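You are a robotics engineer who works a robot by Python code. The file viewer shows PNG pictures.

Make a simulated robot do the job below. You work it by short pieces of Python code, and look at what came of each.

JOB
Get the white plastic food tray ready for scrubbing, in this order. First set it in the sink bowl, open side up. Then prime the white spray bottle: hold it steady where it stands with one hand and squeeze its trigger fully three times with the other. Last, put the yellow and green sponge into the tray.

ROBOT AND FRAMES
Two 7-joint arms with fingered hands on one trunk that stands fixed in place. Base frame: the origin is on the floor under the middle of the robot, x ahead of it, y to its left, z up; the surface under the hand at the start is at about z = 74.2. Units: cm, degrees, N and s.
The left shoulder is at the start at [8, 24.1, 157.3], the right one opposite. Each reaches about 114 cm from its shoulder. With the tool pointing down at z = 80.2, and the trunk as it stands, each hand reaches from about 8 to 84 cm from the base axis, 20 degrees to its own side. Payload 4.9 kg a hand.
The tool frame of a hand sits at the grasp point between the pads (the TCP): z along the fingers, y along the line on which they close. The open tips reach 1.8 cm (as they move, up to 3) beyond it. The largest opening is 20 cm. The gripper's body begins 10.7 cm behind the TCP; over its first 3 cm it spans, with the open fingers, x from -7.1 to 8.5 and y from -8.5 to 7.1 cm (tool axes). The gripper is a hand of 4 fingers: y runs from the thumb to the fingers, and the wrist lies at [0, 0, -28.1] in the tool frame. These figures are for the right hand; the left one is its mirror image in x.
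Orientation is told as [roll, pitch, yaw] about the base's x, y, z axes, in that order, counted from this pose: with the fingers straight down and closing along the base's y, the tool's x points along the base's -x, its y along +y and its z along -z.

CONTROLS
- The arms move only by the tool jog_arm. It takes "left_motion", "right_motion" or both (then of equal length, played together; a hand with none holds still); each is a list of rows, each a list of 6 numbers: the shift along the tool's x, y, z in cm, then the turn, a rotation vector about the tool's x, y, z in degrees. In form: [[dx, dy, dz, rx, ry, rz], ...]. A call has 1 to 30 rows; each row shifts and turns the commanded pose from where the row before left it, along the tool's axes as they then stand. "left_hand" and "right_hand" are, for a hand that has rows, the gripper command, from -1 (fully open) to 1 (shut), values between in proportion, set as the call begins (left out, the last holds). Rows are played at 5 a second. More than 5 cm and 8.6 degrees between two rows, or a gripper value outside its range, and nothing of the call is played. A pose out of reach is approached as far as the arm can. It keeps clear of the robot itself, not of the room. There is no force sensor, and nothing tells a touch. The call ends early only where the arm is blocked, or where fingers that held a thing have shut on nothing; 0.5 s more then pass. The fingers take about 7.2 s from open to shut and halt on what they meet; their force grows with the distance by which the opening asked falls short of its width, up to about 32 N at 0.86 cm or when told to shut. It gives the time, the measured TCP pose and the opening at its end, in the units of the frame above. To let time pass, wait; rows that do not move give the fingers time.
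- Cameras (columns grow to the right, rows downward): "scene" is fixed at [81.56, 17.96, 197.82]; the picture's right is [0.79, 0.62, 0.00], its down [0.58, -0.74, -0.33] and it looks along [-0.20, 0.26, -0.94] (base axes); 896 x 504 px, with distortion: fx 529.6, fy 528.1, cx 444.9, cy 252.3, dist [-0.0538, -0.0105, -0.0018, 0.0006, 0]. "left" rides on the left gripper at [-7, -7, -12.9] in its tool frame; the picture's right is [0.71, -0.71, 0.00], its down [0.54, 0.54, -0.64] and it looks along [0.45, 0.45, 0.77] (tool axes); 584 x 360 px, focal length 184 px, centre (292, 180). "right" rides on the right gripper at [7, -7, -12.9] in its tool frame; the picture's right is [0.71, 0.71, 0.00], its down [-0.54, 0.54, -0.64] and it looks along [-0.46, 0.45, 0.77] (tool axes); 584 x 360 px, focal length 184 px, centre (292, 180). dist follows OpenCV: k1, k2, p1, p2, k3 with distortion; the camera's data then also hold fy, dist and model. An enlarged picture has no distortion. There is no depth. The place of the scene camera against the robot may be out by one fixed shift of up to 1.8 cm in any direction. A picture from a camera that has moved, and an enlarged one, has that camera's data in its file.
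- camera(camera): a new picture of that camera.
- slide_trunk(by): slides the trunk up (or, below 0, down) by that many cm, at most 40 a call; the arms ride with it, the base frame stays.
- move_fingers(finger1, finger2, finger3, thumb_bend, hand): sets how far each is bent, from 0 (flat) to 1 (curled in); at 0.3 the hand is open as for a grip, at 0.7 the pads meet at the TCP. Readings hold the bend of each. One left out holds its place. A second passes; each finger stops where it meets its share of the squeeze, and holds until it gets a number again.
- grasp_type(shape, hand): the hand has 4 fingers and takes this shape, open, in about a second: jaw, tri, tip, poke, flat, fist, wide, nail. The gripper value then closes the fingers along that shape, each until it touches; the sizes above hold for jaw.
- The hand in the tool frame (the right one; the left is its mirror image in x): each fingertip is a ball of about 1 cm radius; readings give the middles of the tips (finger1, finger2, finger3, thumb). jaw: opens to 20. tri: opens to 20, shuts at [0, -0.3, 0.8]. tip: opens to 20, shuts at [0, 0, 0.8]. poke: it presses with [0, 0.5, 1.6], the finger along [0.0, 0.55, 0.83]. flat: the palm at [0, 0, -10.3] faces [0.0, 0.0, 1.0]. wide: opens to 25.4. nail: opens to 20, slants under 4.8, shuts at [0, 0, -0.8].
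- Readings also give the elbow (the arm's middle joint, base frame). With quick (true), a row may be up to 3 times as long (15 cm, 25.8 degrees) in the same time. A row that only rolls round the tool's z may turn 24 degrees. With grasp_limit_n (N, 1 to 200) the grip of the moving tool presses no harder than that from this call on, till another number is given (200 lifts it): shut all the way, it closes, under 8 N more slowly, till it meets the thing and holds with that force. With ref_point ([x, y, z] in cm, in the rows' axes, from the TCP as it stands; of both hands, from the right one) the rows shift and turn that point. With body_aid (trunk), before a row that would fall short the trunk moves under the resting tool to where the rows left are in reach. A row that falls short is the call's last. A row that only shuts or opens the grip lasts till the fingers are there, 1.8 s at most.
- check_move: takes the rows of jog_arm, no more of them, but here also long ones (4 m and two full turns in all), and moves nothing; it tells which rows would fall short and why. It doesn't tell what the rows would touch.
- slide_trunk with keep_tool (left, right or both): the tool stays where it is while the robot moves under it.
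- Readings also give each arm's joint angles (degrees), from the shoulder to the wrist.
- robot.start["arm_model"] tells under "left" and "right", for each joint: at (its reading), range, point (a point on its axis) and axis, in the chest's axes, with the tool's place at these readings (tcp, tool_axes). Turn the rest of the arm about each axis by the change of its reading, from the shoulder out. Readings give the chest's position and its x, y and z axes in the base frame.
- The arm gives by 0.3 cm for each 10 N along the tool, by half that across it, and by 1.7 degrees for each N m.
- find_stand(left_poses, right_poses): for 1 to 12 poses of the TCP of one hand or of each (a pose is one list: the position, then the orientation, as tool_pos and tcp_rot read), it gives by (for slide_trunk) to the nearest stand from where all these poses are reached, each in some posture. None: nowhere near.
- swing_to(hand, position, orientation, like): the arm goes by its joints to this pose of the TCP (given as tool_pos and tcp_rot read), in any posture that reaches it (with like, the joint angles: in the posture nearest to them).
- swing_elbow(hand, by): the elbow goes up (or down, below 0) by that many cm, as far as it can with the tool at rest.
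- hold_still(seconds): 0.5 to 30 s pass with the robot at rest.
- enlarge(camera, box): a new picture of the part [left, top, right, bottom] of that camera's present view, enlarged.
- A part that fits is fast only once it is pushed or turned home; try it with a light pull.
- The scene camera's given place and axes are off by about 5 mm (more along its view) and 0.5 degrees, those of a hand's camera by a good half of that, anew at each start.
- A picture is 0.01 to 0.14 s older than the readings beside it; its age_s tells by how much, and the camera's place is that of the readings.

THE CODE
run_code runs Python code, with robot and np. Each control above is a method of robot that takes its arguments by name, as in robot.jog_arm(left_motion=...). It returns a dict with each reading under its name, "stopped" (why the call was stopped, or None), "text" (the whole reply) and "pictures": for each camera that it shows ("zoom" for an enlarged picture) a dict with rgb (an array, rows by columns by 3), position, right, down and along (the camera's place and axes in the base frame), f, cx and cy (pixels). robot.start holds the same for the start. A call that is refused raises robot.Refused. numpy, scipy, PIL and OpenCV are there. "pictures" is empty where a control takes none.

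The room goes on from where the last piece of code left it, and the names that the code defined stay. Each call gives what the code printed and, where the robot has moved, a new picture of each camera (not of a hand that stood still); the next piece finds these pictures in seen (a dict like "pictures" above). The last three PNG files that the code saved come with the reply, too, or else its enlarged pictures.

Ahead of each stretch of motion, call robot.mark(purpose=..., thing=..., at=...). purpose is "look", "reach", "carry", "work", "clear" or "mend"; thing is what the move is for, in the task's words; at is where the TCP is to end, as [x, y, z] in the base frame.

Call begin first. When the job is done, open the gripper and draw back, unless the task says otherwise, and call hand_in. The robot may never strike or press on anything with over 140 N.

Request:
begin()

```text
The code runs in /workdir/runs/start0.
time: 0.0
left_tool_pos: [39.39, 43.62, 123.51]
left_tcp_rot: [0.1, 0.0, 0.0]
left_opening: 19.99
left_shape: jaw
left_bend: [0.3, 0.3, 0.3, 0.3]
left_fingertips: [[-11.01, -0.01, 0.81], [-0.03, 10.99, 0.84], [11.08, -0.01, 0.85], [-0.01, -11.04, 0.81]]
left_joint angles: [-32.5, 91.7, 100.2, 140.8, -82.9, -82.3, -18.7]
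left_elbow: [47.67, 3.24, 157.69]
right_tool_pos: [49.12, 8.16, 118.53]
right_tcp_rot: [-0.1, 0.1, 0.0]
right_opening: 19.98
right_shape: jaw
right_bend: [0.3, 0.3, 0.3, 0.3]
right_fingertips: [[10.89, 0.05, 0.79], [-0.03, 10.95, 0.87], [-10.9, -0.05, 0.85], [0.03, -11.01, 0.88]]
right_joint angles: [17.9, 68.1, -88.7, 115.9, 70.4, -100.6, 5.9]
right_elbow: [48.9, -32.99, 140.58]
trunk travel left (down, up): [-59.0, 25.0]
chest position: [0.63, 0.03, 157.34]
chest axes: [[1.0, 0.0, -0.0045], [0.0, 1.0, -0.0002], [0.0045, 0.0002, 1.0]]
at 0 s; pictures: scene, right, left
```

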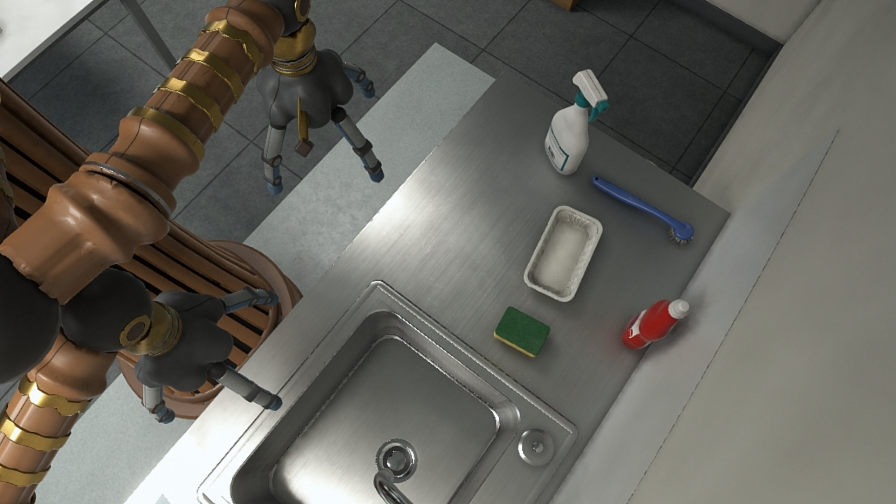

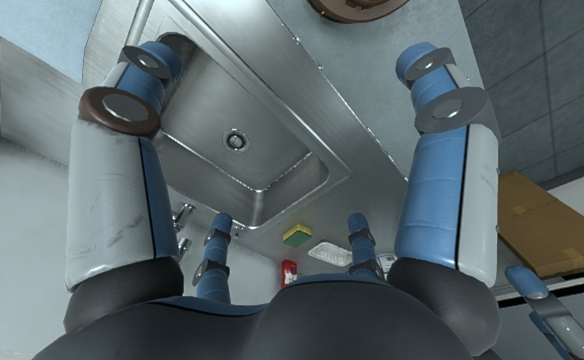

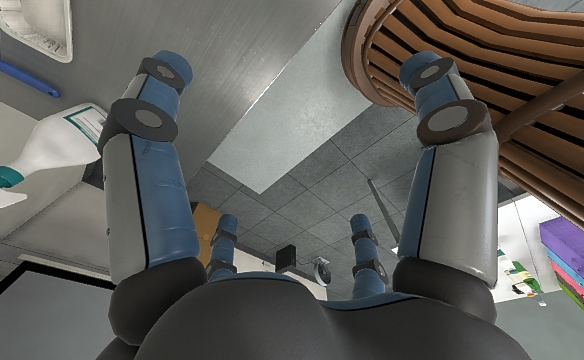

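```python
import numpy as np, cv2, json
from PIL import Image
st=robot.start
print(st.keys())
for k,p in st['pictures'].items():
    print(k,{a:(b if a!='rgb' else b.shape) for a,b in p.items()})
print(json.dumps(st['arm_model'],default=lambda x: x.tolist()))
z1=robot.enlarge(camera='scene',box=[520,55,660,195])
z2=robot.enlarge(camera='scene',box=[470,190,650,370])
z3=robot.enlarge(camera='scene',box=[190,260,600,504])
for z in (z1,z2,z3):
    p=z['pictures']['zoom']; print({a:(b if a!='rgb' else b.shape) for a,b in p.items()})
```

```text
dict_keys(['stopped', 'text', 'time', 'left_tool_pos', 'left_tcp_rot', 'left_opening', 'left_shape', 'left_bend', 'left_fingertips', 'left_joint angles', 'left_elbow', 'right_tool_pos', 'right_tcp_rot', 'right_opening', 'right_shape', 'right_bend', 'right_fingertips', 'right_joint angles', 'right_elbow', 'trunk travel left (down, up)', 'chest position', 'chest axes', 'pictures', 'arm_model'])
scene {'position': array([ 81.56,  17.96, 197.82]), 'right': array([0.7879, 0.6158, 0.    ]), 'down': array([ 0.581 , -0.7434, -0.3312]), 'along': array([-0.204 ,  0.261 , -0.9436]), 'f': 529.6, 'cx': 444.9, 'cy': 252.3, 'fy': 528.1, 'dist': array([-0.0538, -0.0105, -0.0018,  0.0006,  0.    ]), 'model': 'radial', 'age_s': 0.095, 'rgb': (504, 896, 3)}
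right {'position': array([ 42.08,   1.25, 131.47]), 'right': array([-7.061e-01,  7.081e-01, -6.000e-04]), 'down': array([0.5426, 0.5415, 0.6421]), 'along': array([ 0.4551,  0.4531, -0.7666]), 'f': 184.2, 'cx': 292.0, 'cy': 180.0, 'age_s': 0.102, 'rgb': (360, 584, 3)}
left {'position': array([ 46.4 ,  36.59, 136.46]), 'right': array([-0.7068, -0.7075,  0.0009]), 'down': array([-0.5409,  0.5412,  0.6438]), 'along': array([-0.4559,  0.4546, -0.7652]), 'f': 184.2, 'cx': 292.0, 'cy': 180.0, 'age_s': 0.104, 'rgb': (360, 584, 3)}
{"left": {"at": [-32.45, 91.7, 100.2, 140.78, -82.95, -82.31, -18.7], "range": [[-107.0, 107.0], [-66.0, 124.0], [-147.0, 147.0], [2.0, 147.0], [-164.0, 164.0], [-115.0, 115.0], [-172.0, 172.0]], "point": [[7.24, 24.05, 11.09], [7.29, 24.05, 0.05], [18.6, 16.86, 0.5], [47.21, 3.5, 0.82], [46.95, 17.15, -1.45], [38.08, 43.5, -5.27], [38.13, 43.51, -12.27]], "axis": [[-0.0045, -0.0002, 1.0], [-0.5366, -0.8438, -0.0026], [-0.8433, 0.5364, -0.0333], [0.066, 0.1648, 0.9841], [0.3161, -0.9389, 0.1361], [0.9474, 0.3201, 0.0077], [-0.008, -0.0002, 1.0]], "slides": [false, false, false, false, false, false, false], "tcp": [38.3, 43.51, -33.34], "tool_axes": [[-1.0, 0.0005, -0.008], [0.0005, 1.0, 0.0002], [0.008, 0.0002, -1.0]]}, "right": {"at": [17.93, 68.09, -88.67, 115.94, 70.42, -100.56, 5.93], "range": [[-107.0, 107.0], [-66.0, 124.0], [-147.0, 147.0], [2.0, 147.0], [-164.0, 164.0], [-115.0, 115.0], [-172.0, 172.0]], "point": [[7.24, -24.14, 11.07], [7.29, -24.13, 0.04], [19.15, -27.96, -4.91], [48.15, -32.98, -16.38], [50.65, -19.4, -15.3], [47.77, 8.04, -10.18], [47.82, 8.04, -17.18]], "axis": [[0.0045, 0.0002, -1.0], [-0.3079, -0.9514, -0.0016], [0.8844, -0.2856, -0.3693], [0.3436, -0.1371, 0.929], [-0.1028, 0.9778, 0.1823], [0.9946, 0.103, 0.008], [0.008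, -0.0002, -1.0]], "slides": [false, false, false, false, false, false, false], "tcp": [47.99, 8.04, -38.25], "tool_axes": [[-1.0, 0.0003, -0.008], [0.0003, 1.0, -0.0002], [0.008, -0.0002, -1.0]]}}
{'position': array([ 81.56,  17.96, 197.82]), 'right': array([0.7879, 0.6158, 0.    ]), 'down': array([ 0.581 , -0.7434, -0.3312]), 'along': array([-0.204 ,  0.261 , -0.9436]), 'f': 1869.0, 'cx': -70.3, 'cy': 708.4, 'age_s': 0.095, 'rgb': (506, 896, 3)}
{'position': array([ 81.56,  17.96, 197.82]), 'right': array([0.7879, 0.6158, 0.    ]), 'down': array([ 0.581 , -0.7434, -0.3312]), 'along': array([-0.204 ,  0.261 , -0.9436]), 'f': 1467.8, 'cx': 125.5, 'cy': 174.0, 'age_s': 0.095, 'rgb': (506, 896, 3)}
{'position': array([ 81.56,  17.96, 197.82]), 'right': array([0.7879, 0.6158, 0.    ]), 'down': array([ 0.581 , -0.7434, -0.3312]), 'along': array([-0.204 ,  0.261 , -0.9436]), 'f': 1057.0, 'cx': 552.9, 'cy': -15.5, 'age_s': 0.095, 'rgb': (506, 896, 3)}
at 0 s; pictures: 002_zoom.png, 003_zoom.png, 004_zoom.png
```

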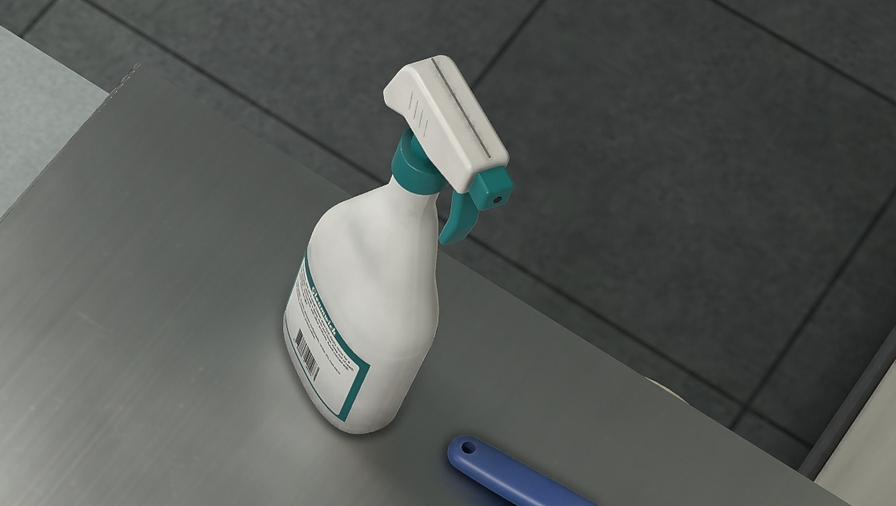

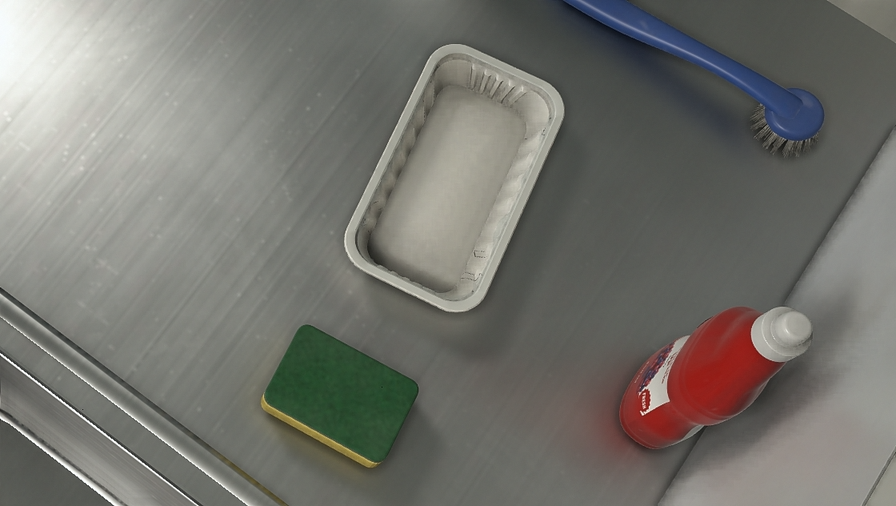

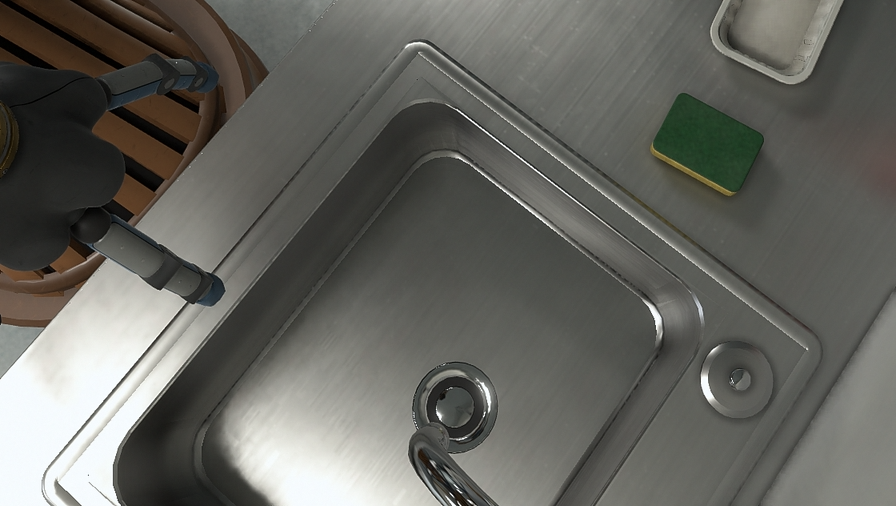

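```python
def ray(p,u,v):
    if 'dist' in p:
        K=np.array([[p['f'],0,p['cx']],[0,p['fy'],p['cy']],[0,0,1]])
        x,y=cv2.undistortPoints(np.array([[[u,v]]],float),K,np.array(p['dist'])).ravel()
    else:
        x=(u-p['cx'])/p['f']; y=(v-p['cy'])/p.get('fy',p['f'])
    d=np.array(p['along'])+x*np.array(p['right'])+y*np.array(p['down'])
    return np.array(p['position'],float), d/np.linalg.norm(d)
def onz(p,u,v,z):
    o,d=ray(p,u,v); return o+d*(z-o[2])/d[2]
def tri(*obs):
    A=np.zeros((3,3)); b=np.zeros(3); rs=[ray(*o) for o in obs]
    for o,d in rs:
        M=np.eye(3)-np.outer(d,d); A+=M; b+=M@o
    X=np.linalg.solve(A,b)
    return X.round(2),[round(float(np.linalg.norm(np.cross(X-o,d))),2) for o,d in rs]
def proj(p,X):
    X=np.atleast_2d(np.array(X,float))-p['position']
    c=np.stack([X@p['right'],X@p['down'],X@p['along']],1)
    if 'dist' in p:
        K=np.array([[p['f'],0,p['cx']],[0,p['fy'],p['cy']],[0,0,1]])
        return cv2.projectPoints(c,np.zeros(3),np.zeros(3),K,np.array(p['dist']))[0].reshape(-1,2)
    return np.stack([p['cx']+p['f']*c[:,0]/c[:,2],p['cy']+p['f']*c[:,1]/c[:,2]],1)
S0=st['pictures']['scene'];R0=st['pictures']['right'];L0=st['pictures']['left']
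Zb=z1['pictures']['zoom'];Zt=z2['pictures']['zoom'];Zs=z3['pictures']['zoom']
def zoom(cam,box):
    return robot.enlarge(camera=cam,box=box)['pictures']['zoom']
Ra=zoom('right',[250,205,370,290])
Rb=zoom('right',[150,80,370,250])
La=zoom('left',[0,0,150,220])
```

```text
at 0 s; pictures: 005_zoom.png, 006_zoom.png, 007_zoom.png
```

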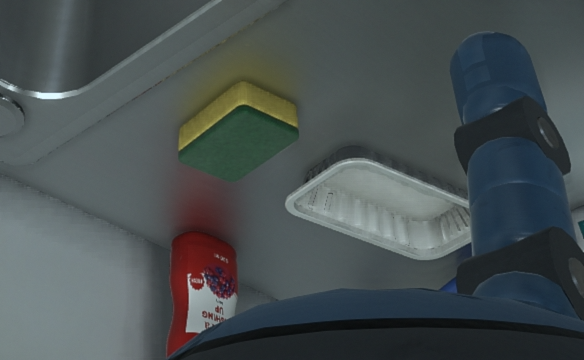

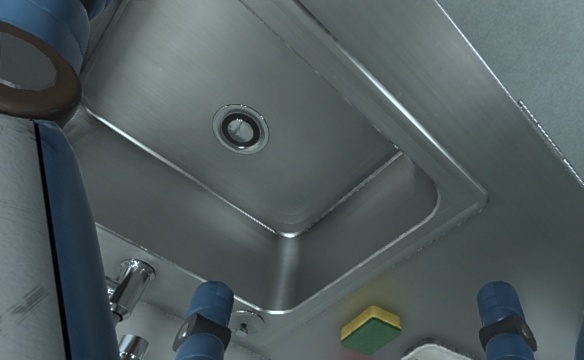

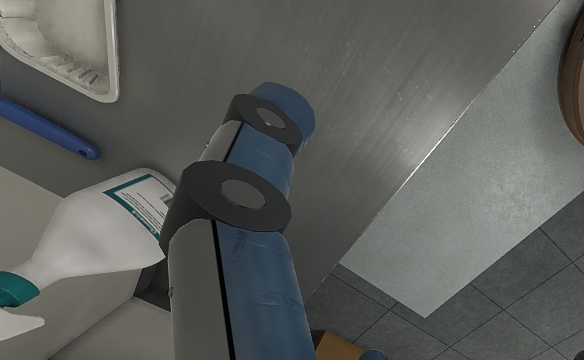

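```python
np.set_printoptions(precision=2,suppress=True)
print('sponge')
for a,b in [((303,323),(300,131)),((420,384),(231,183)),((380,464),(178,156)),((262,397),(243,104))]:
    print(tri((Zt,*a),(Ra,*b)))
print('sponge bottom D',tri((Zt,261,407),(Ra,243,81)))
print('drain',tri((Zs,455,407),(Rb,240,128)))
print('sink corner',tri((Zs,418,42),(Rb,487,201)))
print('plug',tri((Zs,738,379),(Rb,245,324)))
print('brush hole',tri((Zb,468,447),(La,84,153)))
print('tray corners',tri((Zt,347,255),(Ra,354,158)),tri((Zt,468,310),(Ra,286,204)),tri((Zt,562,92),(Ra,422,259)),tri((Zt,443,46),(La,114,99)))
print('counter corner',tri((Zb,140,62),(La,312,297)))
```

```text
sponge
(array([76.39, 45.17, 95.35]), [0.07, 0.07])
(array([85.47, 46.52, 95.7 ]), [0.13, 0.13])
(array([86.28, 40.55, 95.26]), [0.17, 0.17])
(array([77.16, 39.15, 95.34]), [0.03, 0.03])
sponge bottom D (array([77.32, 39.15, 93.05]), [0.21, 0.21])
drain (array([76.31,  7.99, 76.08]), [0.6, 0.6])
sink corner (array([52.1 , 33.28, 93.94]), [0.03, 0.03])
plug (array([96.19, 27.27, 93.15]), [0.39, 0.39])
brush hole (array([74.77, 80.59, 94.48]), [0.16, 0.16])
tray corners (array([75.88, 51.33, 95.32]), [0.03, 0.03]) (array([85.16, 53.29, 95.15]), [0.07, 0.07]) (array([81.94, 71.  , 95.59]), [0.83, 0.83]) (array([72.11, 69.31, 95.79]), [0.14, 0.14])
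counter corner (array([40.17, 96.3 , 84.87]), [1.92, 1.92])
at 0 s; pictures: none, as the robot has not moved
```

```python
from scipy.spatial.transform import Rotation as Rot
R_base=np.diag([-1.,1.,-1.])
def rpy2R(rpy): return Rot.from_euler('xyz',rpy,degrees=True).as_matrix()@R_base
def R2rpy(R): return Rot.from_matrix(R@R_base.T).as_euler('xyz',degrees=True)
def tips(s,h):
    R=rpy2R(s[h+'_tcp_rot']); return np.array(s[h+'_tool_pos'])+np.array(s[h+'_fingertips'])@R.T
def draw(p,pts,name,r=4,col=(255,0,0),lines=None,scale=1):
    im=np.ascontiguousarray(p['rgb']).copy()
    if scale!=1: im=cv2.resize(im,None,fx=scale,fy=scale,interpolation=cv2.INTER_CUBIC)
    if pts is not None and len(pts):
      for q in proj(p,pts):
        if np.all(np.abs(q)<5000): cv2.circle(im,tuple(int(round(x)) for x in ((q+0.5)*scale-0.5)),r,col,1)
    if lines is not None:
        for l in lines:
            q=(proj(p,l)+0.5)*scale-0.5
            cv2.polylines(im,[q.round().astype(np.int32)],False,(0,255,0),1)
    Image.fromarray(im).save(name)
Zl=zoom('scene',[245,60,405,200]); Zr=zoom('scene',[130,275,300,435])
draw(Zl,tips(st,'left'),'a.png',r=20);draw(Zr,tips(st,'right'),'b.png',r=20)
print(proj(Zl,tips(st,'left')),proj(Zr,tips(st,'right')),Zl['f'],Zr['f'])
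```

```text
[[682.11 416.82]
 [653.89 126.78]
 [324.04 159.74]
 [333.46 455.56]] [[374.39  98.76]
 [679.05  63.85]
 [684.33 372.81]
 [359.44 413.98]] 1871.3 1605.0
at 0 s; pictures: a.png, b.png
```

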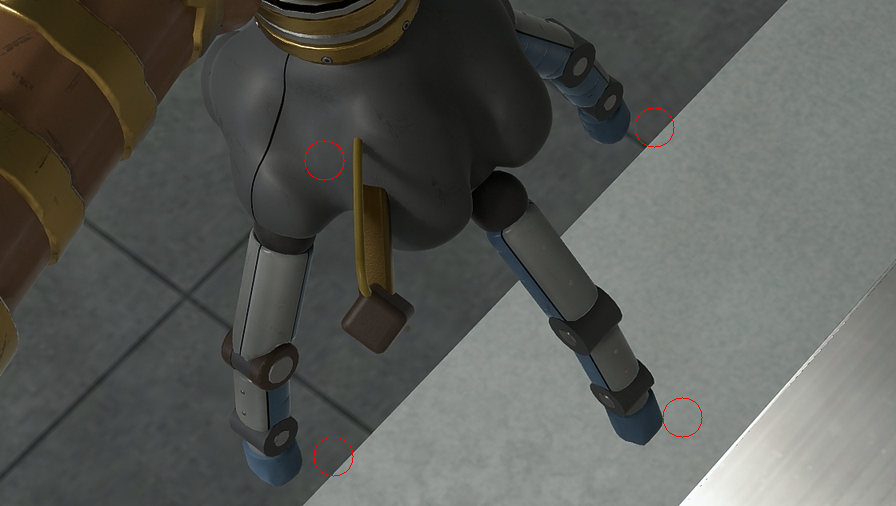

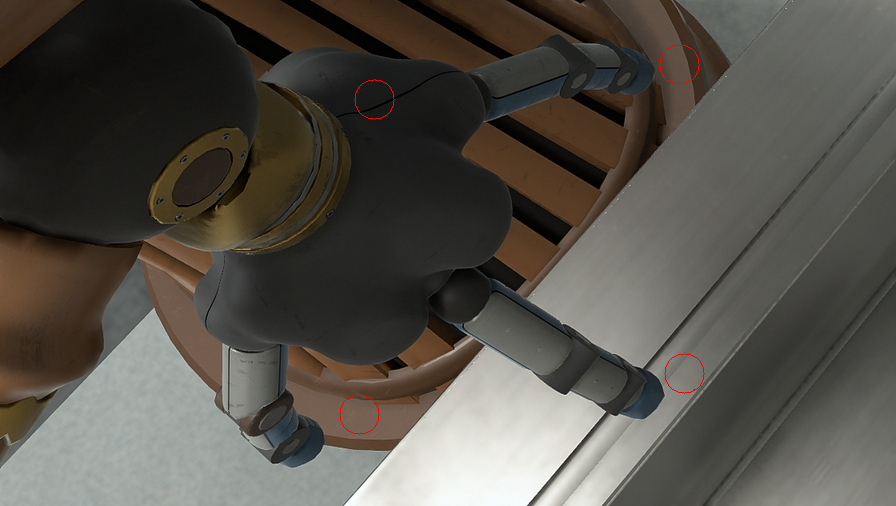

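```python
from scipy.optimize import least_squares
def adj(p,dt,dr):
    q=dict(p); Rm=Rot.from_rotvec(np.radians(dr)).as_matrix()
    q['position']=np.array(p['position'])+dt
    for k in('right','down','along'): q[k]=Rm@np.array(p[k])
    return q
def adjc(p,x):
    # correction in the camera's own axes
    A=np.stack([p['right'],p['down'],p['along']],1)
    return adj(p,A@x[:3],A@x[3:6])
tl=tips(st,'left');tr=tips(st,'right')
known=[('s',Zl,(636,418),tl[0]),('s',Zl,(604,119),tl[1]),('s',Zl,(274,461),tl[3]),('s',Zr,(632,72),tr[1]),('s',Zr,(641,395),tr[2]),('s',Zr,(301,442),tr[3])]
shared=[[('s',Zt,(303,323)),('r',Ra,(300,131))],[('s',Zt,(420,384)),('r',Ra,(231,183))],[('s',Zt,(380,464)),('r',Ra,(178,156))],[('s',Zt,(262,397)),('r',Ra,(243,104))],
[('s',Zs,(455,407)),('r',Rb,(240,128))],[('s',Zs,(418,42)),('r',Rb,(487,201))],[('s',Zb,(468,447)),('l',La,(84,153))]]
def fitcal():
    def res(x):
        c={'s':x[0:6],'r':x[6:12],'l':x[12:18]}; r=[]
        for k,p,uv,X in known:
            o,d=ray(adjc(p,c[k]),*uv); r+=list(np.cross(X-o,d)/0.15)
        for obs in shared:
            ob=[(adjc(p,c[k]),*uv) for k,p,uv in obs]
            A=np.zeros((3,3)); b=np.zeros(3); rs=[ray(*o) for o in ob]
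            for o,d in rs:
                M=np.eye(3)-np.outer(d,d); A+=M; b+=M@o
            X=np.linalg.solve(A,b)
            for o,d in rs: r+=list(np.cross(X-o,d)/0.15)
        r+=list(x[0:3]/1.2)+list(x[3:6]/0.4)+list(x[6:9]/0.25)+list(x[9:12]/0.25)+list(x[12:15]/0.25)+list(x[15:18]/0.25)
        return np.array(r)
    s=least_squares(res,np.zeros(18)); x=s.x
    print(x.reshape(3,6),s.cost)
    return {'s':x[0:6],'r':x[6:12],'l':x[12:18]}
CAL=fitcal()
def cs(p): return adjc(p,CAL['s'])
def cr(p): return adjc(p,CAL['r'])
def cl(p): return adjc(p,CAL['l'])
print(cs(S0)['position'])
for k,p,uv,X in known: print(proj(cs(p),X),uv)
for obs in shared: print(tri(*[(adjc(p,CAL[k]),*uv) for k,p,uv in obs]))
draw(R0,tr,'a.png',r=20,scale=2);draw(L0,tl,'b.png',r=20,scale=2)
```

```text
[[ 1.13 -0.22  1.88 -0.    0.45  0.48]
 [ 0.06  0.04  0.08 -0.08  0.13 -0.08]
 [ 0.03 -0.13 -0.02  0.1  -0.    0.13]] 7.455882673851024
[ 81.94  19.31 196.11]
[[634.49 417.03]] (636, 418)
[[604.89 120.67]] (604, 119)
[[276.65 459.35]] (274, 461)
[[632.46  75.93]] (632, 72)
[[638.29 393.85]] (641, 395)
[[303.05 439.94]] (301, 442)
(array([77.43, 46.75, 94.25]), [0.02, 0.02])
(array([86.5 , 47.92, 94.85]), [0.11, 0.11])
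(array([87.29, 41.9 , 94.39]), [0.09, 0.09])
(array([78.21, 40.68, 94.21]), [0.03, 0.03])
(array([77.23,  9.11, 74.23]), [0.04, 0.04])
(array([52.77, 35.39, 91.58]), [0.09, 0.09])
(array([76.22, 82.51, 92.37]), [0.05, 0.05])
at 0 s; pictures: a.png, b.png
```

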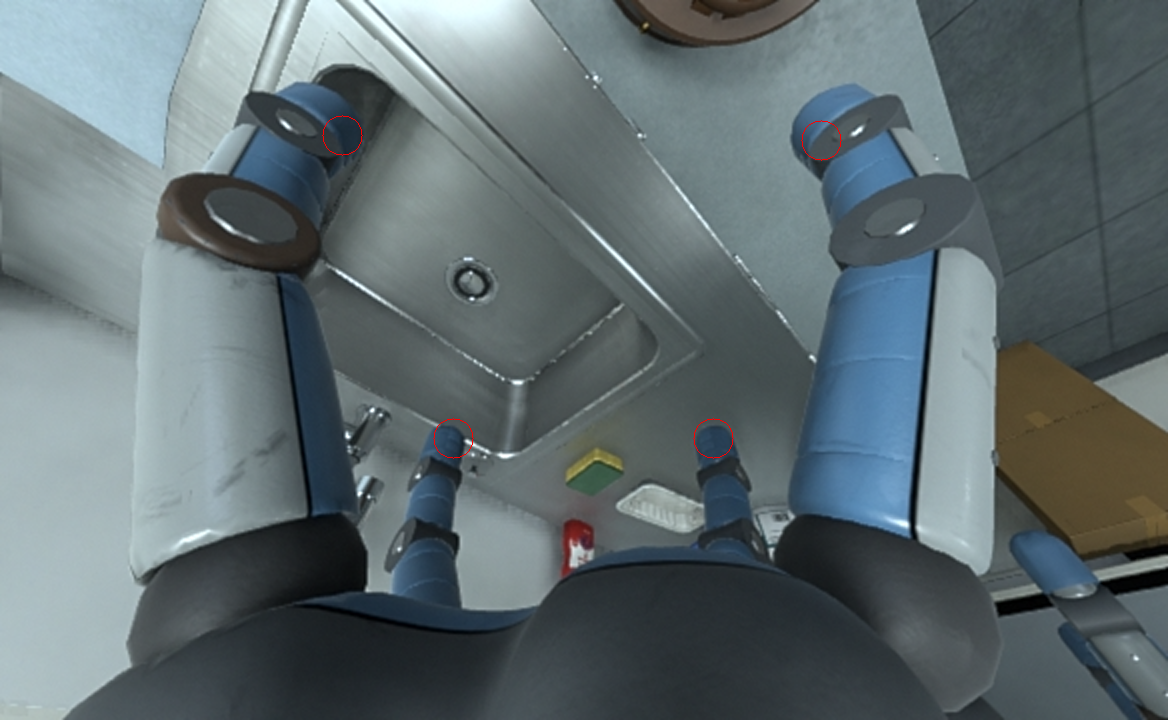

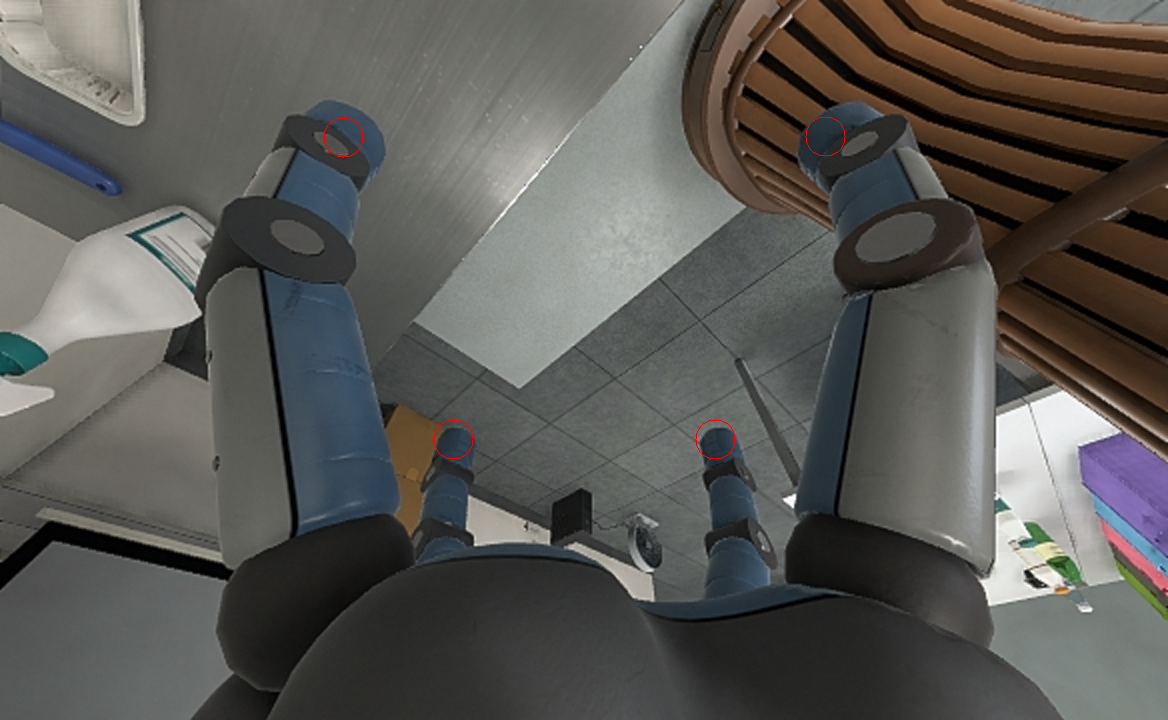

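```python
print('tray corners',tri((cs(Zt),347,255),(cr(Ra),354,158)),tri((cs(Zt),468,310),(cr(Ra),286,204)),tri((cs(Zt),562,92),(cr(Ra),422,259)),tri((cs(Zt),443,46),(cl(La),114,99)))
def rect(p,z,x0,x1,y0,y1,s=8,name='a.png',grid=10):
    xs=np.arange(x1,x0,-1/s); ys=np.arange(y1,y0,-1/s)
    X,Y=np.meshgrid(xs,ys,indexing='ij')
    q=proj(p,np.stack([X.ravel(),Y.ravel(),np.full(X.size,z)],1)).astype(np.float32)
    im=cv2.remap(p['rgb'],q[:,0].reshape(X.shape),q[:,1].reshape(X.shape),cv2.INTER_CUBIC)
    for x in range(int(np.ceil(x0/grid))*grid,int(x1)+1,grid):
        r=int((x1-x)*s); cv2.line(im,(0,r),(im.shape[1],r),(255,255,0),1); cv2.putText(im,f'x{x}',(2,r-2),0,0.4,(255,0,0))
    for y in range(int(np.ceil(y0/grid))*grid,int(y1)+1,grid):
        c=int((y1-y)*s); cv2.line(im,(c,0),(c,im.shape[0]),(255,255,0),1); cv2.putText(im,f'y{y}',(c+2,12),0,0.4,(255,0,0))
    Image.fromarray(im).save(name)
rect(cs(S0),91.2,35,115,-20,105,8,'a.png')
rect(cs(Zt),94.5,68,92,36,76,24,'b.png',5)
Zh=zoom('scene',[560,62,620,130])
Image.fromarray(Zh['rgb']).save('c.png'); print(Zh['f'])
```

```text
tray corners (array([76.91, 52.95, 94.26]), [0.2, 0.2]) (array([86.18, 54.73, 94.31]), [0.05, 0.05]) (array([82.98, 72.55, 94.75]), [0.44, 0.44]) (array([73.48, 71.01, 93.67]), [0.14, 0.14])
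3834.2
at 0 s; pictures: a.png, b.png, c.png
```

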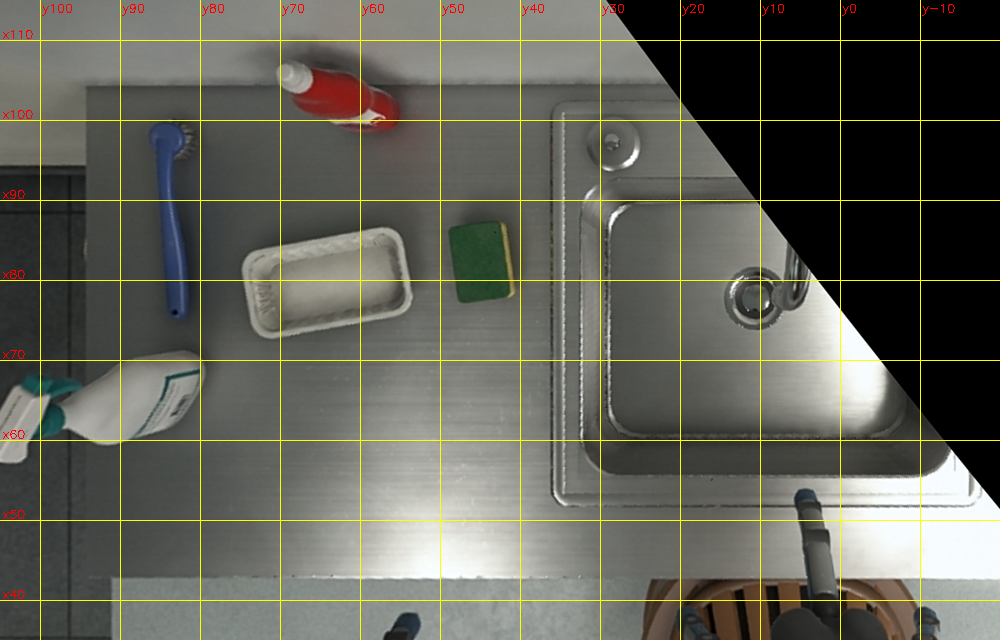

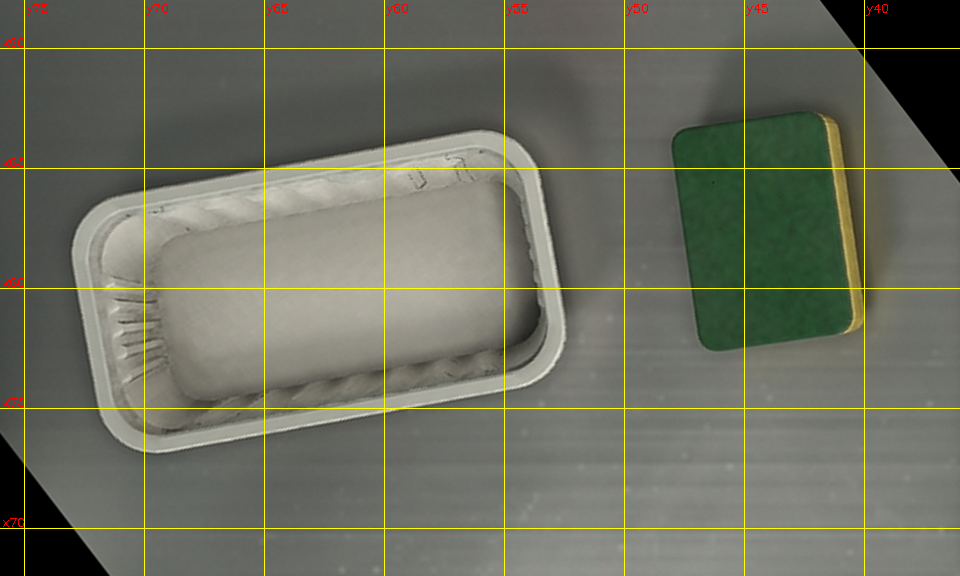

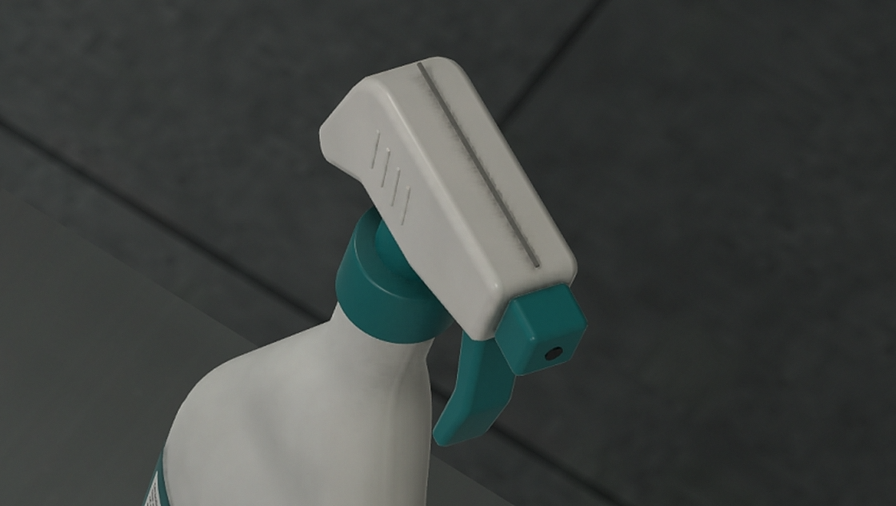

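```python
AM=st['arm_model']
def fk(h,q,chest=None,full=False):
    m=AM[h]; R=np.eye(3); t=np.zeros(3); pts=[]
    for i in range(7):
        a=np.array(m['axis'][i],float);a/=np.linalg.norm(a); p=np.array(m['point'][i])
        pts.append(R@p+t)
        Ri=Rot.from_rotvec(a*np.radians(q[i]-m['at'][i])).as_matrix()
        t=R@(p-Ri@p)+t; R=R@Ri
    P=R@np.array(m['tcp'])+t; T=R@np.array(m['tool_axes']).T
    cp,ca=chest if chest is not None else (np.array(st['chest position']),np.array(st['chest axes']).T)
    if full: return ca@P+cp, ca@T, np.array(pts)@ca.T+cp
    return ca@P+cp, ca@T
for h in('left','right'):
    P,T,pts=fk(h,st[h+'_joint angles'],full=True); print(P,R2rpy(T),st[h+'_tool_pos']); print(pts)
    q=list(st[h+'_joint angles']); 
    for e in (2,5,10,15,20):
        q[3]=e;q[5]=0
        P,T,pts=fk(h,q,full=True); print(e,np.linalg.norm(pts[5]-pts[1]),np.linalg.norm(P-pts[1]))
Lb=zoom('left',[0,130,70,215])
Lc=zoom('left',[40,90,130,170])
Zb2=zoom('scene',[535,115,595,183])
for d in (108,111,113,114,115,117):
    dirv=np.array([0.475,0.88,0]); P=np.array([7.9,-24.1,103])+d*dirv
    zt=dirv; yt=np.cross([0,0,1],zt); xt=np.cross(yt,zt)
    r=robot.find_stand(right_poses=[list(P)+list(R2rpy(np.stack([xt,yt,zt],1)))])
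    print(d,P,r['text'])
```

```text
[ 38.8   43.52 123.82] [ 0.03 -0.24 -0.05] [39.39, 43.62, 123.51]
[[  7.92  24.08 168.39]
 [  7.92  24.08 157.35]
 [ 19.23  16.88 157.75]
 [ 47.83   3.5  157.95]
 [ 47.56  17.15 155.68]
 [ 38.69  43.5  151.89]
 [ 38.71  43.51 144.89]]
2 86.1170061123969 114.18454942955799
5 86.26518002688708 114.3143736153968
10 86.38092979446643 114.36466630106437
15 86.33250614078503 114.2073016949097
20 86.1200013465293 113.84262030413684
[ 48.46   8.05 118.85] [-0.1  -0.22  0.01] [49.12, 8.16, 118.53]
[[  7.92 -24.11 168.38]
 [  7.92 -24.1  157.35]
 [ 19.76 -27.93 152.35]
 [ 48.71 -32.93 140.76]
 [ 51.22 -19.35 141.81]
 [ 48.36   8.09 146.92]
 [ 48.38   8.08 139.92]]
2 86.13874036853872 114.20628739404094
5 86.28649870180894 114.33560765253897
10 86.40152255960757 114.385023692998
15 86.35233273911396 114.22673842747047
20 86.1390231507246 113.86109470733386
solution.py:74: UserWarning: Gimbal lock detected. Setting third angle to zero since it is not possible to uniquely determine all angles.
108 [ 59.2   70.94 103.  ] by: None
111 [ 60.62  73.58 103.  ] by: None
113 [ 61.57  75.34 103.  ] by: None
114 [ 62.05  76.22 103.  ] by: None
115 [ 62.52  77.1  103.  ] by: None
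117 [ 63.47  78.86 103.  ] by: None
at 0 s; pictures: scene, 011_zoom.png, 012_zoom.png, 013_zoom.png
```

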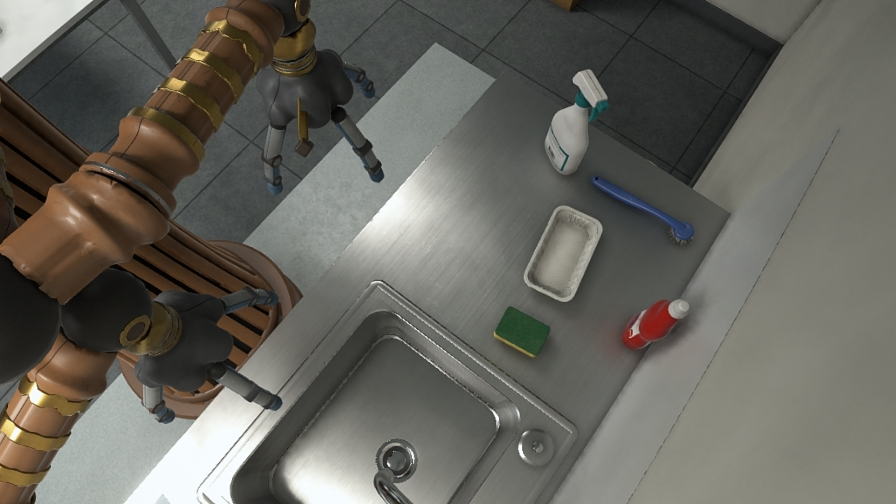

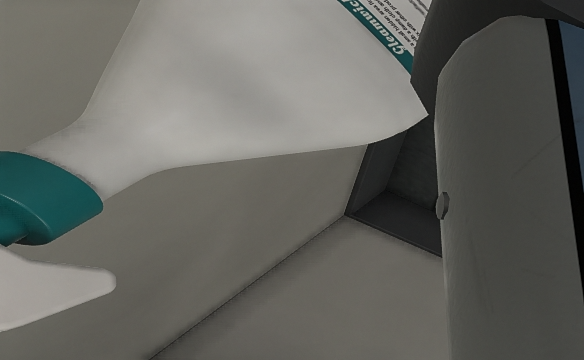

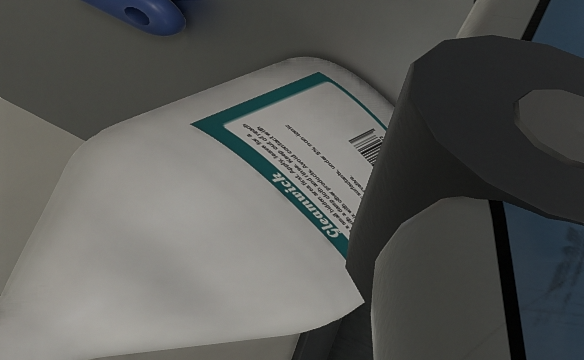

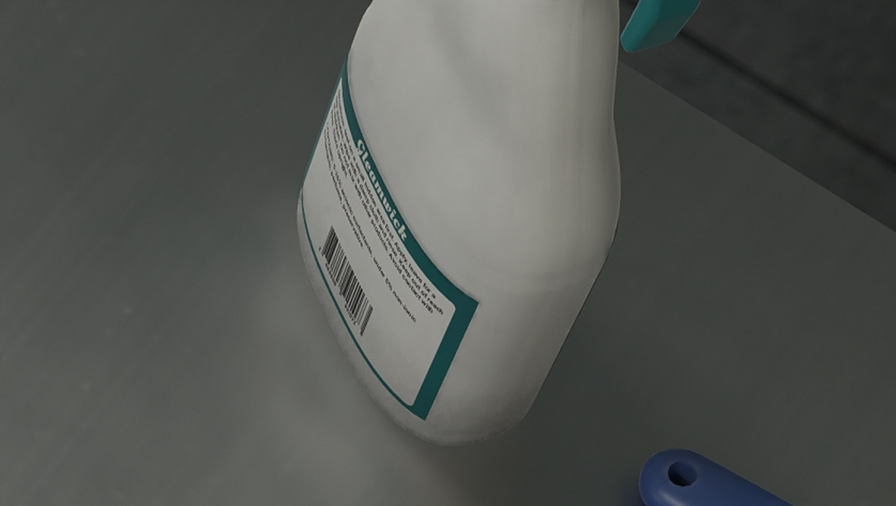

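```python
import warnings; warnings.filterwarnings('ignore')
print('label top corner',tri((cs(Zb2),479,302),(cl(Lc),190,124)))
print('label bot corner',tri((cs(Zb2),425,420),(cl(Lc),320,71)))
print('k',tri((cs(Zb2),406,239),(cl(Lc),277,175)))
print('G',tri((cs(Zb2),361,146),(cl(Lc),335,238)))
print('head tail',tri((cs(Zh),321,140),(cl(Lb),112,280)))
def frame(z,y):
    z=np.array(z,float);z/=np.linalg.norm(z); y=np.array(y,float); y=y-z*(y@z); y/=np.linalg.norm(y); return np.stack([np.cross(y,z),y,z],1)
for zz in (103,112):
  for roll in (0,45,90,180,270):
    out=[]
    for d in (90,100,105,108,110,112,114):
        dirv=np.array([0.475,0.88,-0.03]); P=np.array([7.9,-24.1,zz])+d*dirv*[1,1,0]
        T=frame(dirv,np.cross([0,0,1],dirv))@Rot.from_euler('z',roll,degrees=True).as_matrix()
        r=robot.find_stand(right_poses=[list(P)+list(R2rpy(T))])
        out.append((d,r.get('by')))
    print(zz,roll,out)
print(r)
```

```text
label top corner (array([69.22, 79.2 , 99.65]), [0.08, 0.08])
label bot corner (array([69.22, 79.16, 92.66]), [0.06, 0.06])
k (array([66.34, 80.07, 99.04]), [0.13, 0.13])
G (array([63.61, 81.79, 99.23]), [0.21, 0.21])
head tail (array([ 62.87,  84.38, 113.85]), [0.07, 0.07])
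103 0 [(90, -10.0), (100, None), (105, None), (108, None), (110, None), (112, None), (114, None)]
103 45 [(90, -10.0), (100, None), (105, None), (108, None), (110, None), (112, None), (114, None)]
103 90 [(90, -10.0), (100, None), (105, None), (108, None), (110, None), (112, None), (114, None)]
103 180 [(90, -10.0), (100, None), (105, None), (108, None), (110, None), (112, None), (114, None)]
103 270 [(90, -10.0), (100, None), (105, None), (108, None), (110, None), (112, None), (114, None)]
112 0 [(90, 0.0), (100, None), (105, None), (108, None), (110, None), (112, None), (114, None)]
112 45 [(90, 0.0), (100, None), (105, None), (108, None), (110, None), (112, None), (114, None)]
112 90 [(90, 0.0), (100, None), (105, None), (108, None), (110, None), (112, None), (114, None)]
112 180 [(90, 0.0), (100, None), (105, None), (108, None), (110, None), (112, None), (114, None)]
112 270 [(90, -50.0), (100, -50.0), (105, None), (108, None), (110, None), (112, None), (114, None)]
{'stopped': None, 'text': 'by: None', 'by': None, 'pictures': {}}
at 0 s; pictures: scene
```

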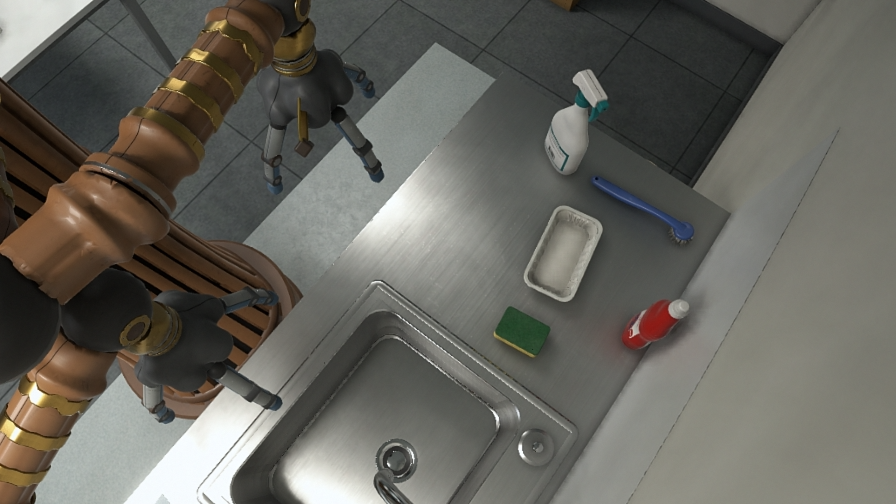

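```python
def rel_row(P0,T0,P1,T1):
    return list(T0.T@(np.array(P1)-P0))+list(np.degrees(Rot.from_matrix(T0.T@T1).as_rotvec()))
Pr=np.array(st['right_tool_pos']);Tr=rpy2R(st['right_tcp_rot'])
SR=np.array([7.92,-24.1,157.35])
for az in (-20,20,40,50,61):
    out=[]
    for d in (100,105,108,110,111,112,113,114,114.5,115):
        dirv=np.array([np.cos(np.radians(az)),np.sin(np.radians(az)),-0.02]); dirv/=np.linalg.norm(dirv); P=SR+d*dirv
        T=frame(dirv,np.cross([0,0,1],dirv))
        r=robot.find_stand(right_poses=[list(P)+list(R2rpy(T))])
        out.append((d,r.get('by')))
    print(az,out)
for az,d in ((-20,110),(-20,113),(-20,114),(-20,116),(61,110)):
    dirv=np.array([np.cos(np.radians(az)),np.sin(np.radians(az)),-0.02]); dirv/=np.linalg.norm(dirv); P=SR+d*dirv
    T=frame(dirv,np.cross([0,0,1],dirv))
    r=robot.check_move(right_motion=[rel_row(Pr,Tr,P,T)]); print(az,d,r)
```

```text
-20 [(100, 0.0), (105, 0.0), (108, 0.0), (110, 0.0), (111, None), (112, None), (113, None), (114, None), (114.5, None), (115, None)]
20 [(100, 0.0), (105, 0.0), (108, 0.0), (110, 0.0), (111, None), (112, None), (113, None), (114, None), (114.5, None), (115, None)]
40 [(100, 0.0), (105, 0.0), (108, 0.0), (110, 0.0), (111, None), (112, None), (113, None), (114, None), (114.5, None), (115, None)]
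50 [(100, 10.0), (105, 10.0), (108, 10.0), (110, None), (111, None), (112, None), (113, None), (114, None), (114.5, None), (115, None)]
61 [(100, -30.0), (105, -30.0), (108, None), (110, None), (111, None), (112, None), (113, None), (114, None), (114.5, None), (115, None)]
-20 110 {'stopped': None, 'text': 'right hand would fall short: row 1 (row 1: the arm would meet the other arm; short by 98.3 cm and 88.0 degrees; another posture of the arm reaches the last pose; with body_aid the robot looks for a place from which the rows are in reach)\nright fingertips at the last pose, as now bent (base frame): [[111.6, -62.1, 144.3], [115.5, -51.9, 155.2], [111.9, -62.2, 166.1], [108.0, -72.5, 155.2]]', 'right hand would fall short': 'row 1 (row 1: the arm would meet the other arm; short by 98.3 cm and 88.0 degrees; another posture of the arm reaches the last pose; with body_aid the robot looks for a place from which the rows are in reach)', 'right fingertips at the last pose, as now bent (base frame)': [[111.6, -62.1, 144.3], [115.5, -51.9, 155.2], [111.9, -62.2, 166.1], [108.0, -72.5, 155.2]], 'pictures': {}}
-20 113 {'stopped': None, 'text': 'right hand would fall short: row 1 (row 1: the arm would meet the other arm; short by 100.7 cm and 88.0 degrees; another posture of the arm reaches the last pose; with body_aid the robot looks for a place from which the rows are in reach)\nright fingertips at the last pose, as now bent (base frame): [[114.4, -63.1, 144.3], [118.3, -52.9, 155.2], [114.8, -63.3, 166.1], [110.8, -73.5, 155.1]]', 'right hand would fall short': 'row 1 (row 1: the arm would meet the other arm; short by 100.7 cm and 88.0 degrees; another posture of the arm reaches the last pose; with body_aid the robot looks for a place from which the rows are in reach)', 'right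 fingertips at the last pose, as now bent (base frame)': [[114.4, -63.1, 144.3], [118.3, -52.9, 155.2], [114.8, -63.3, 166.1], [110.8, -73.5, 155.1]], 'pictures': {}}
-20 114 {'stopped': None, 'text': 'right hand would fall short: row 1 (row 1: the arm would meet the other arm; short by 101.6 cm and 88.0 degrees; another posture of the arm reaches the last pose; with body_aid the robot looks for a place from which the rows are in reach)\nright fingertips at the last pose, as now bent (base frame): [[115.3, -63.4, 144.2], [119.2, -53.3, 155.2], [115.7, -63.6, 166.0], [111.7, -73.9, 155.1]]', 'right hand would fall short': 'row 1 (row 1: the arm would meet the other arm; short by 101.6 cm and 88.0 degrees; another posture of the arm reaches the last pose; with body_aid the robot looks for a place from which the rows are in reach)', 'right fingertips at the last pose, as now bent (base frame)': [[115.3, -63.4, 144.2], [119.2, -53.3, 155.2], [115.7, -63.6, 166.0], [111.7, -73.9, 155.1]], 'pictures': {}}
-20 116 {'stopped': None, 'text': 'right hand would fall short: row 1 (row 1: the arm would meet the other arm; short by 103.1 cm and 89.0 degrees; no clear posture reaches the last pose from here; with body_aid the robot looks for a place from which the rows are in reach)\nright fingertips at the last pose, as now bent (base frame): [[117.2, -64.1, 144.2], [121.1, -54.0, 155.1], [117.6, -64.3, 166.0], [113.6, -74.5, 155.1]]', 'right hand would fall short': 'row 1 (row 1: the arm would meet the other arm; short by 103.1 cm and 89.0 degrees; no clear posture reaches the last pose from here; with body_aid the robot looks for a place from which the rows are in reach)', 'right fingertips at the last pose, as now bent (base frame)': [[117.2, -64.1, 144.2], [121.1, -54.0, 155.1], [117.6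, -64.3, 166.0], [113.6, -74.5, 155.1]], 'pictures': {}}
61 110 {'stopped': None, 'text': 'right hand would fall short: row 1 (row 1: the arm would meet the other arm; short by 73.4 cm and 102.0 degrees; the last pose is in reach with the trunk moved by -25.0 cm; with body_aid the robot looks for a place from which the rows are in reach)\nright fingertips at the last pose, as now bent (base frame): [[61.3, 72.5, 144.4], [51.9, 77.9, 155.3], [61.5, 72.8, 166.2], [71.0, 67.3, 155.3]]', 'right hand would fall short': 'row 1 (row 1: the arm would meet the other arm; short by 73.4 cm and 102.0 degrees; the last pose is in reach with the trunk moved by -25.0 cm; with body_aid the robot looks for a place from which the rows are in reach)', 'right fingertips at the last pose, as now bent (base frame)': [[61.3, 72.5, 144.4], [51.9, 77.9, 155.3], [61.5, 72.8, 166.2], [71.0, 67.3, 155.3]], 'pictures': {}}
at 0 s; pictures: scene
```

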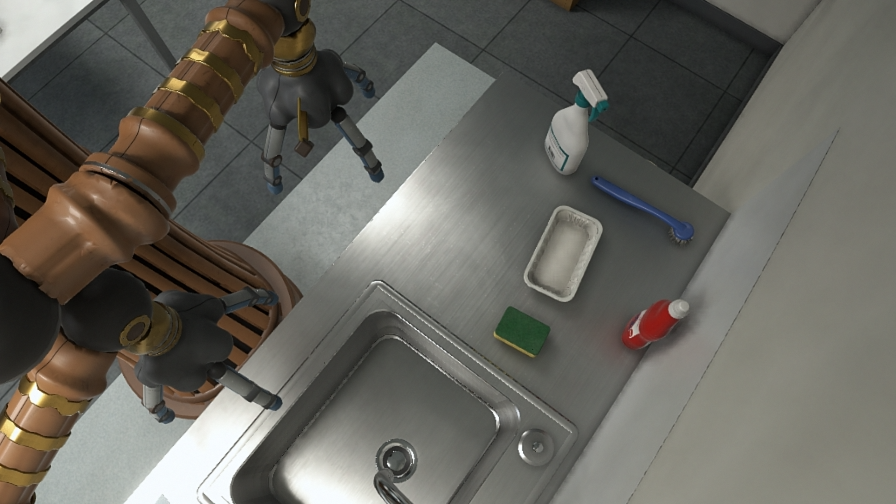

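```python
def chest_at(dz): return (np.array(st['chest position'])+[0,0,dz],np.array(st['chest axes']).T)
def ik(h,P,T,q0,dz=0,w=0.002,fix=None):
    rg=np.array(AM[h]['range'])
    def res(q):
        p,t=fk(h,q,chest_at(dz))
        r=list(p-P)+list(np.degrees(Rot.from_matrix(t.T@T).as_rotvec())*0.5)+list((q-q0)*w)
        if fix: r+= [(q[i]-v)*0.1 for i,v in fix.items()]
        return np.array(r)
    q0=np.clip(np.array(q0,float),rg[:,0]+.1,rg[:,1]-.1)
    s=least_squares(res,q0,bounds=(rg[:,0],rg[:,1])); 
    return s.x, np.linalg.norm(s.fun[:6])
Ptray=np.array([79.85,62.7,0]); 
for yaw in (-34.8,55.2):
  for q3 in (-90,-70):
    q,e=ik('left',Ptray+[0,0,123],rpy2R([0,0,yaw]),[45,85,q3,40,80,-85,0],fix={2:q3}); print(yaw,q,e)
    q0=np.array(st['left_joint angles'])
    for s in np.linspace(0,1,7):
        P,T,pts=fk('left',q0+(q-q0)*s,full=True); print('   ',P,T[:,2],pts[3])
    q2,e=ik('left',np.array([67.5,16.5,78]),rpy2R([0,0,yaw-10.2]),q,dz=-22,fix={2:q3}); print(' sink',q2,e,fk('left',q2,chest_at(-22),True)[2][3])
Pl=np.array(st['left_tool_pos']);Tl=rpy2R(st['left_tcp_rot'])
print(robot.check_move(left_motion=[rel_row(Pl,Tl,Ptray+[0,0,123],rpy2R([0,0,-34.8]))])['text'])
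```

```text
-34.8 [ 51.45  85.21 -90.    48.23  86.42 -86.81  52.08] 0.0009778819949220264
    [ 38.8   43.52 123.82] [ 0.  0. -1.] [ 47.83   3.5  157.95]
    [ 59.57  66.89 155.75] [ 0.61  0.53 -0.59] [ 51.53  13.55 159.36]
    [ 68.43  62.77 194.07] [0.84 0.53 0.05] [ 52.72  23.03 160.31]
    [ 80.86  39.93 205.71] [0.98 0.15 0.15] [ 52.06  31.82 160.28]
    [ 95.66  28.25 184.52] [ 0.94 -0.04 -0.34] [ 49.79  40.23 159.01]
    [ 97.28  39.82 150.  ] [ 0.54  0.03 -0.84] [ 45.6   48.5  156.64]
    [ 79.85  62.7  123.  ] [-0. -0. -1.] [ 38.93  56.34 153.62]
 sink [ 41.87  53.33 -90.02  89.77  53.33 -89.85  92.95] 0.0011259813315049427 [ 37.4   44.93 108.65]
-34.8 [ 49.98  76.95 -70.    48.24  66.91 -95.63  50.  ] 0.0009854490240238142
    [ 38.8   43.52 123.82] [ 0.  0. -1.] [ 47.83   3.5  157.95]
    [ 58.68  65.79 150.29] [ 0.55  0.48 -0.69] [ 51.54  13.43 158.05]
    [ 69.51  67.   182.78] [ 0.81  0.56 -0.17] [ 52.81  23.01 157.85]
    [ 81.95  52.   195.52] [ 0.95  0.31 -0.04] [ 52.13  31.97 156.92]
    [ 94.72  41.87 180.62] [ 0.91  0.12 -0.39] [ 49.71  40.35 155.02]
    [ 95.87  47.64 150.54] [ 0.54  0.09 -0.83] [ 45.46  48.17 152.18]
    [ 79.85  62.7  123.  ] [-0. -0. -1.] [ 39.12  55.18 148.64]
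 sink [  38.03   37.72  -70.01   89.77   35.98 -101.88   80.78] 0.0010376504742518557 [ 32.75  38.56 100.85]
55.2 [ 51.46  85.21 -90.    48.25  86.42 -86.82 142.09] 0.002339982317711492
    [ 38.8   43.52 123.82] [ 0.  0. -1.] [ 47.83   3.5  157.95]
    [ 59.56  66.89 155.75] [ 0.6   0.53 -0.59] [ 51.53  13.55 159.36]
    [ 68.43  62.78 194.07] [0.84 0.53 0.05] [ 52.72  23.03 160.31]
    [ 80.85  39.94 205.72] [0.98 0.15 0.15] [ 52.06  31.82 160.28]
    [ 95.66  28.25 184.53] [ 0.94 -0.04 -0.34] [ 49.79  40.24 159.01]
    [ 97.28  39.82 150.01] [ 0.54  0.03 -0.84] [ 45.6   48.51 156.64]
    [ 79.85  62.7  123.  ] [-0. -0. -1.] [ 38.93  56.35 153.62]
 sink [ 40.13  40.36 -74.61  89.96  39.49 -99.51 172.  ] 0.6220446605620993 [ 33.28  40.23 101.99]
55.2 [ 49.98  76.94 -70.    48.26  66.9  -95.63 140.  ] 0.002203994839116569
    [ 38.8   43.52 123.82] [ 0.  0. -1.] [ 47.83   3.5  157.95]
    [ 58.67  65.79 150.29] [ 0.55  0.48 -0.69] [ 51.54  13.43 158.05]
    [ 69.5   67.   182.77] [ 0.81  0.56 -0.17] [ 52.81  23.01 157.85]
    [ 81.94  52.01 195.52] [ 0.95  0.31 -0.04] [ 52.13  31.97 156.91]
    [ 94.71  41.88 180.63] [ 0.91  0.12 -0.39] [ 49.71  40.35 155.02]
    [ 95.87  47.64 150.55] [ 0.54  0.09 -0.83] [ 45.46  48.18 152.18]
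    [ 79.85  62.7  123.  ] [-0. -0. -1.] [ 39.12  55.18 148.63]
 sink [  38.03   37.71  -70.01   89.78   35.97 -101.89  170.78] 0.0010374611262889085 [ 32.75  38.55 100.84]
every row is in reach
left fingertips at the last pose, as now bent (base frame): [[88.8, 56.3, 122.3], [86.0, 71.6, 122.2], [70.7, 68.9, 122.2], [73.5, 53.6, 122.3]]
at 0 s; pictures: scene
```

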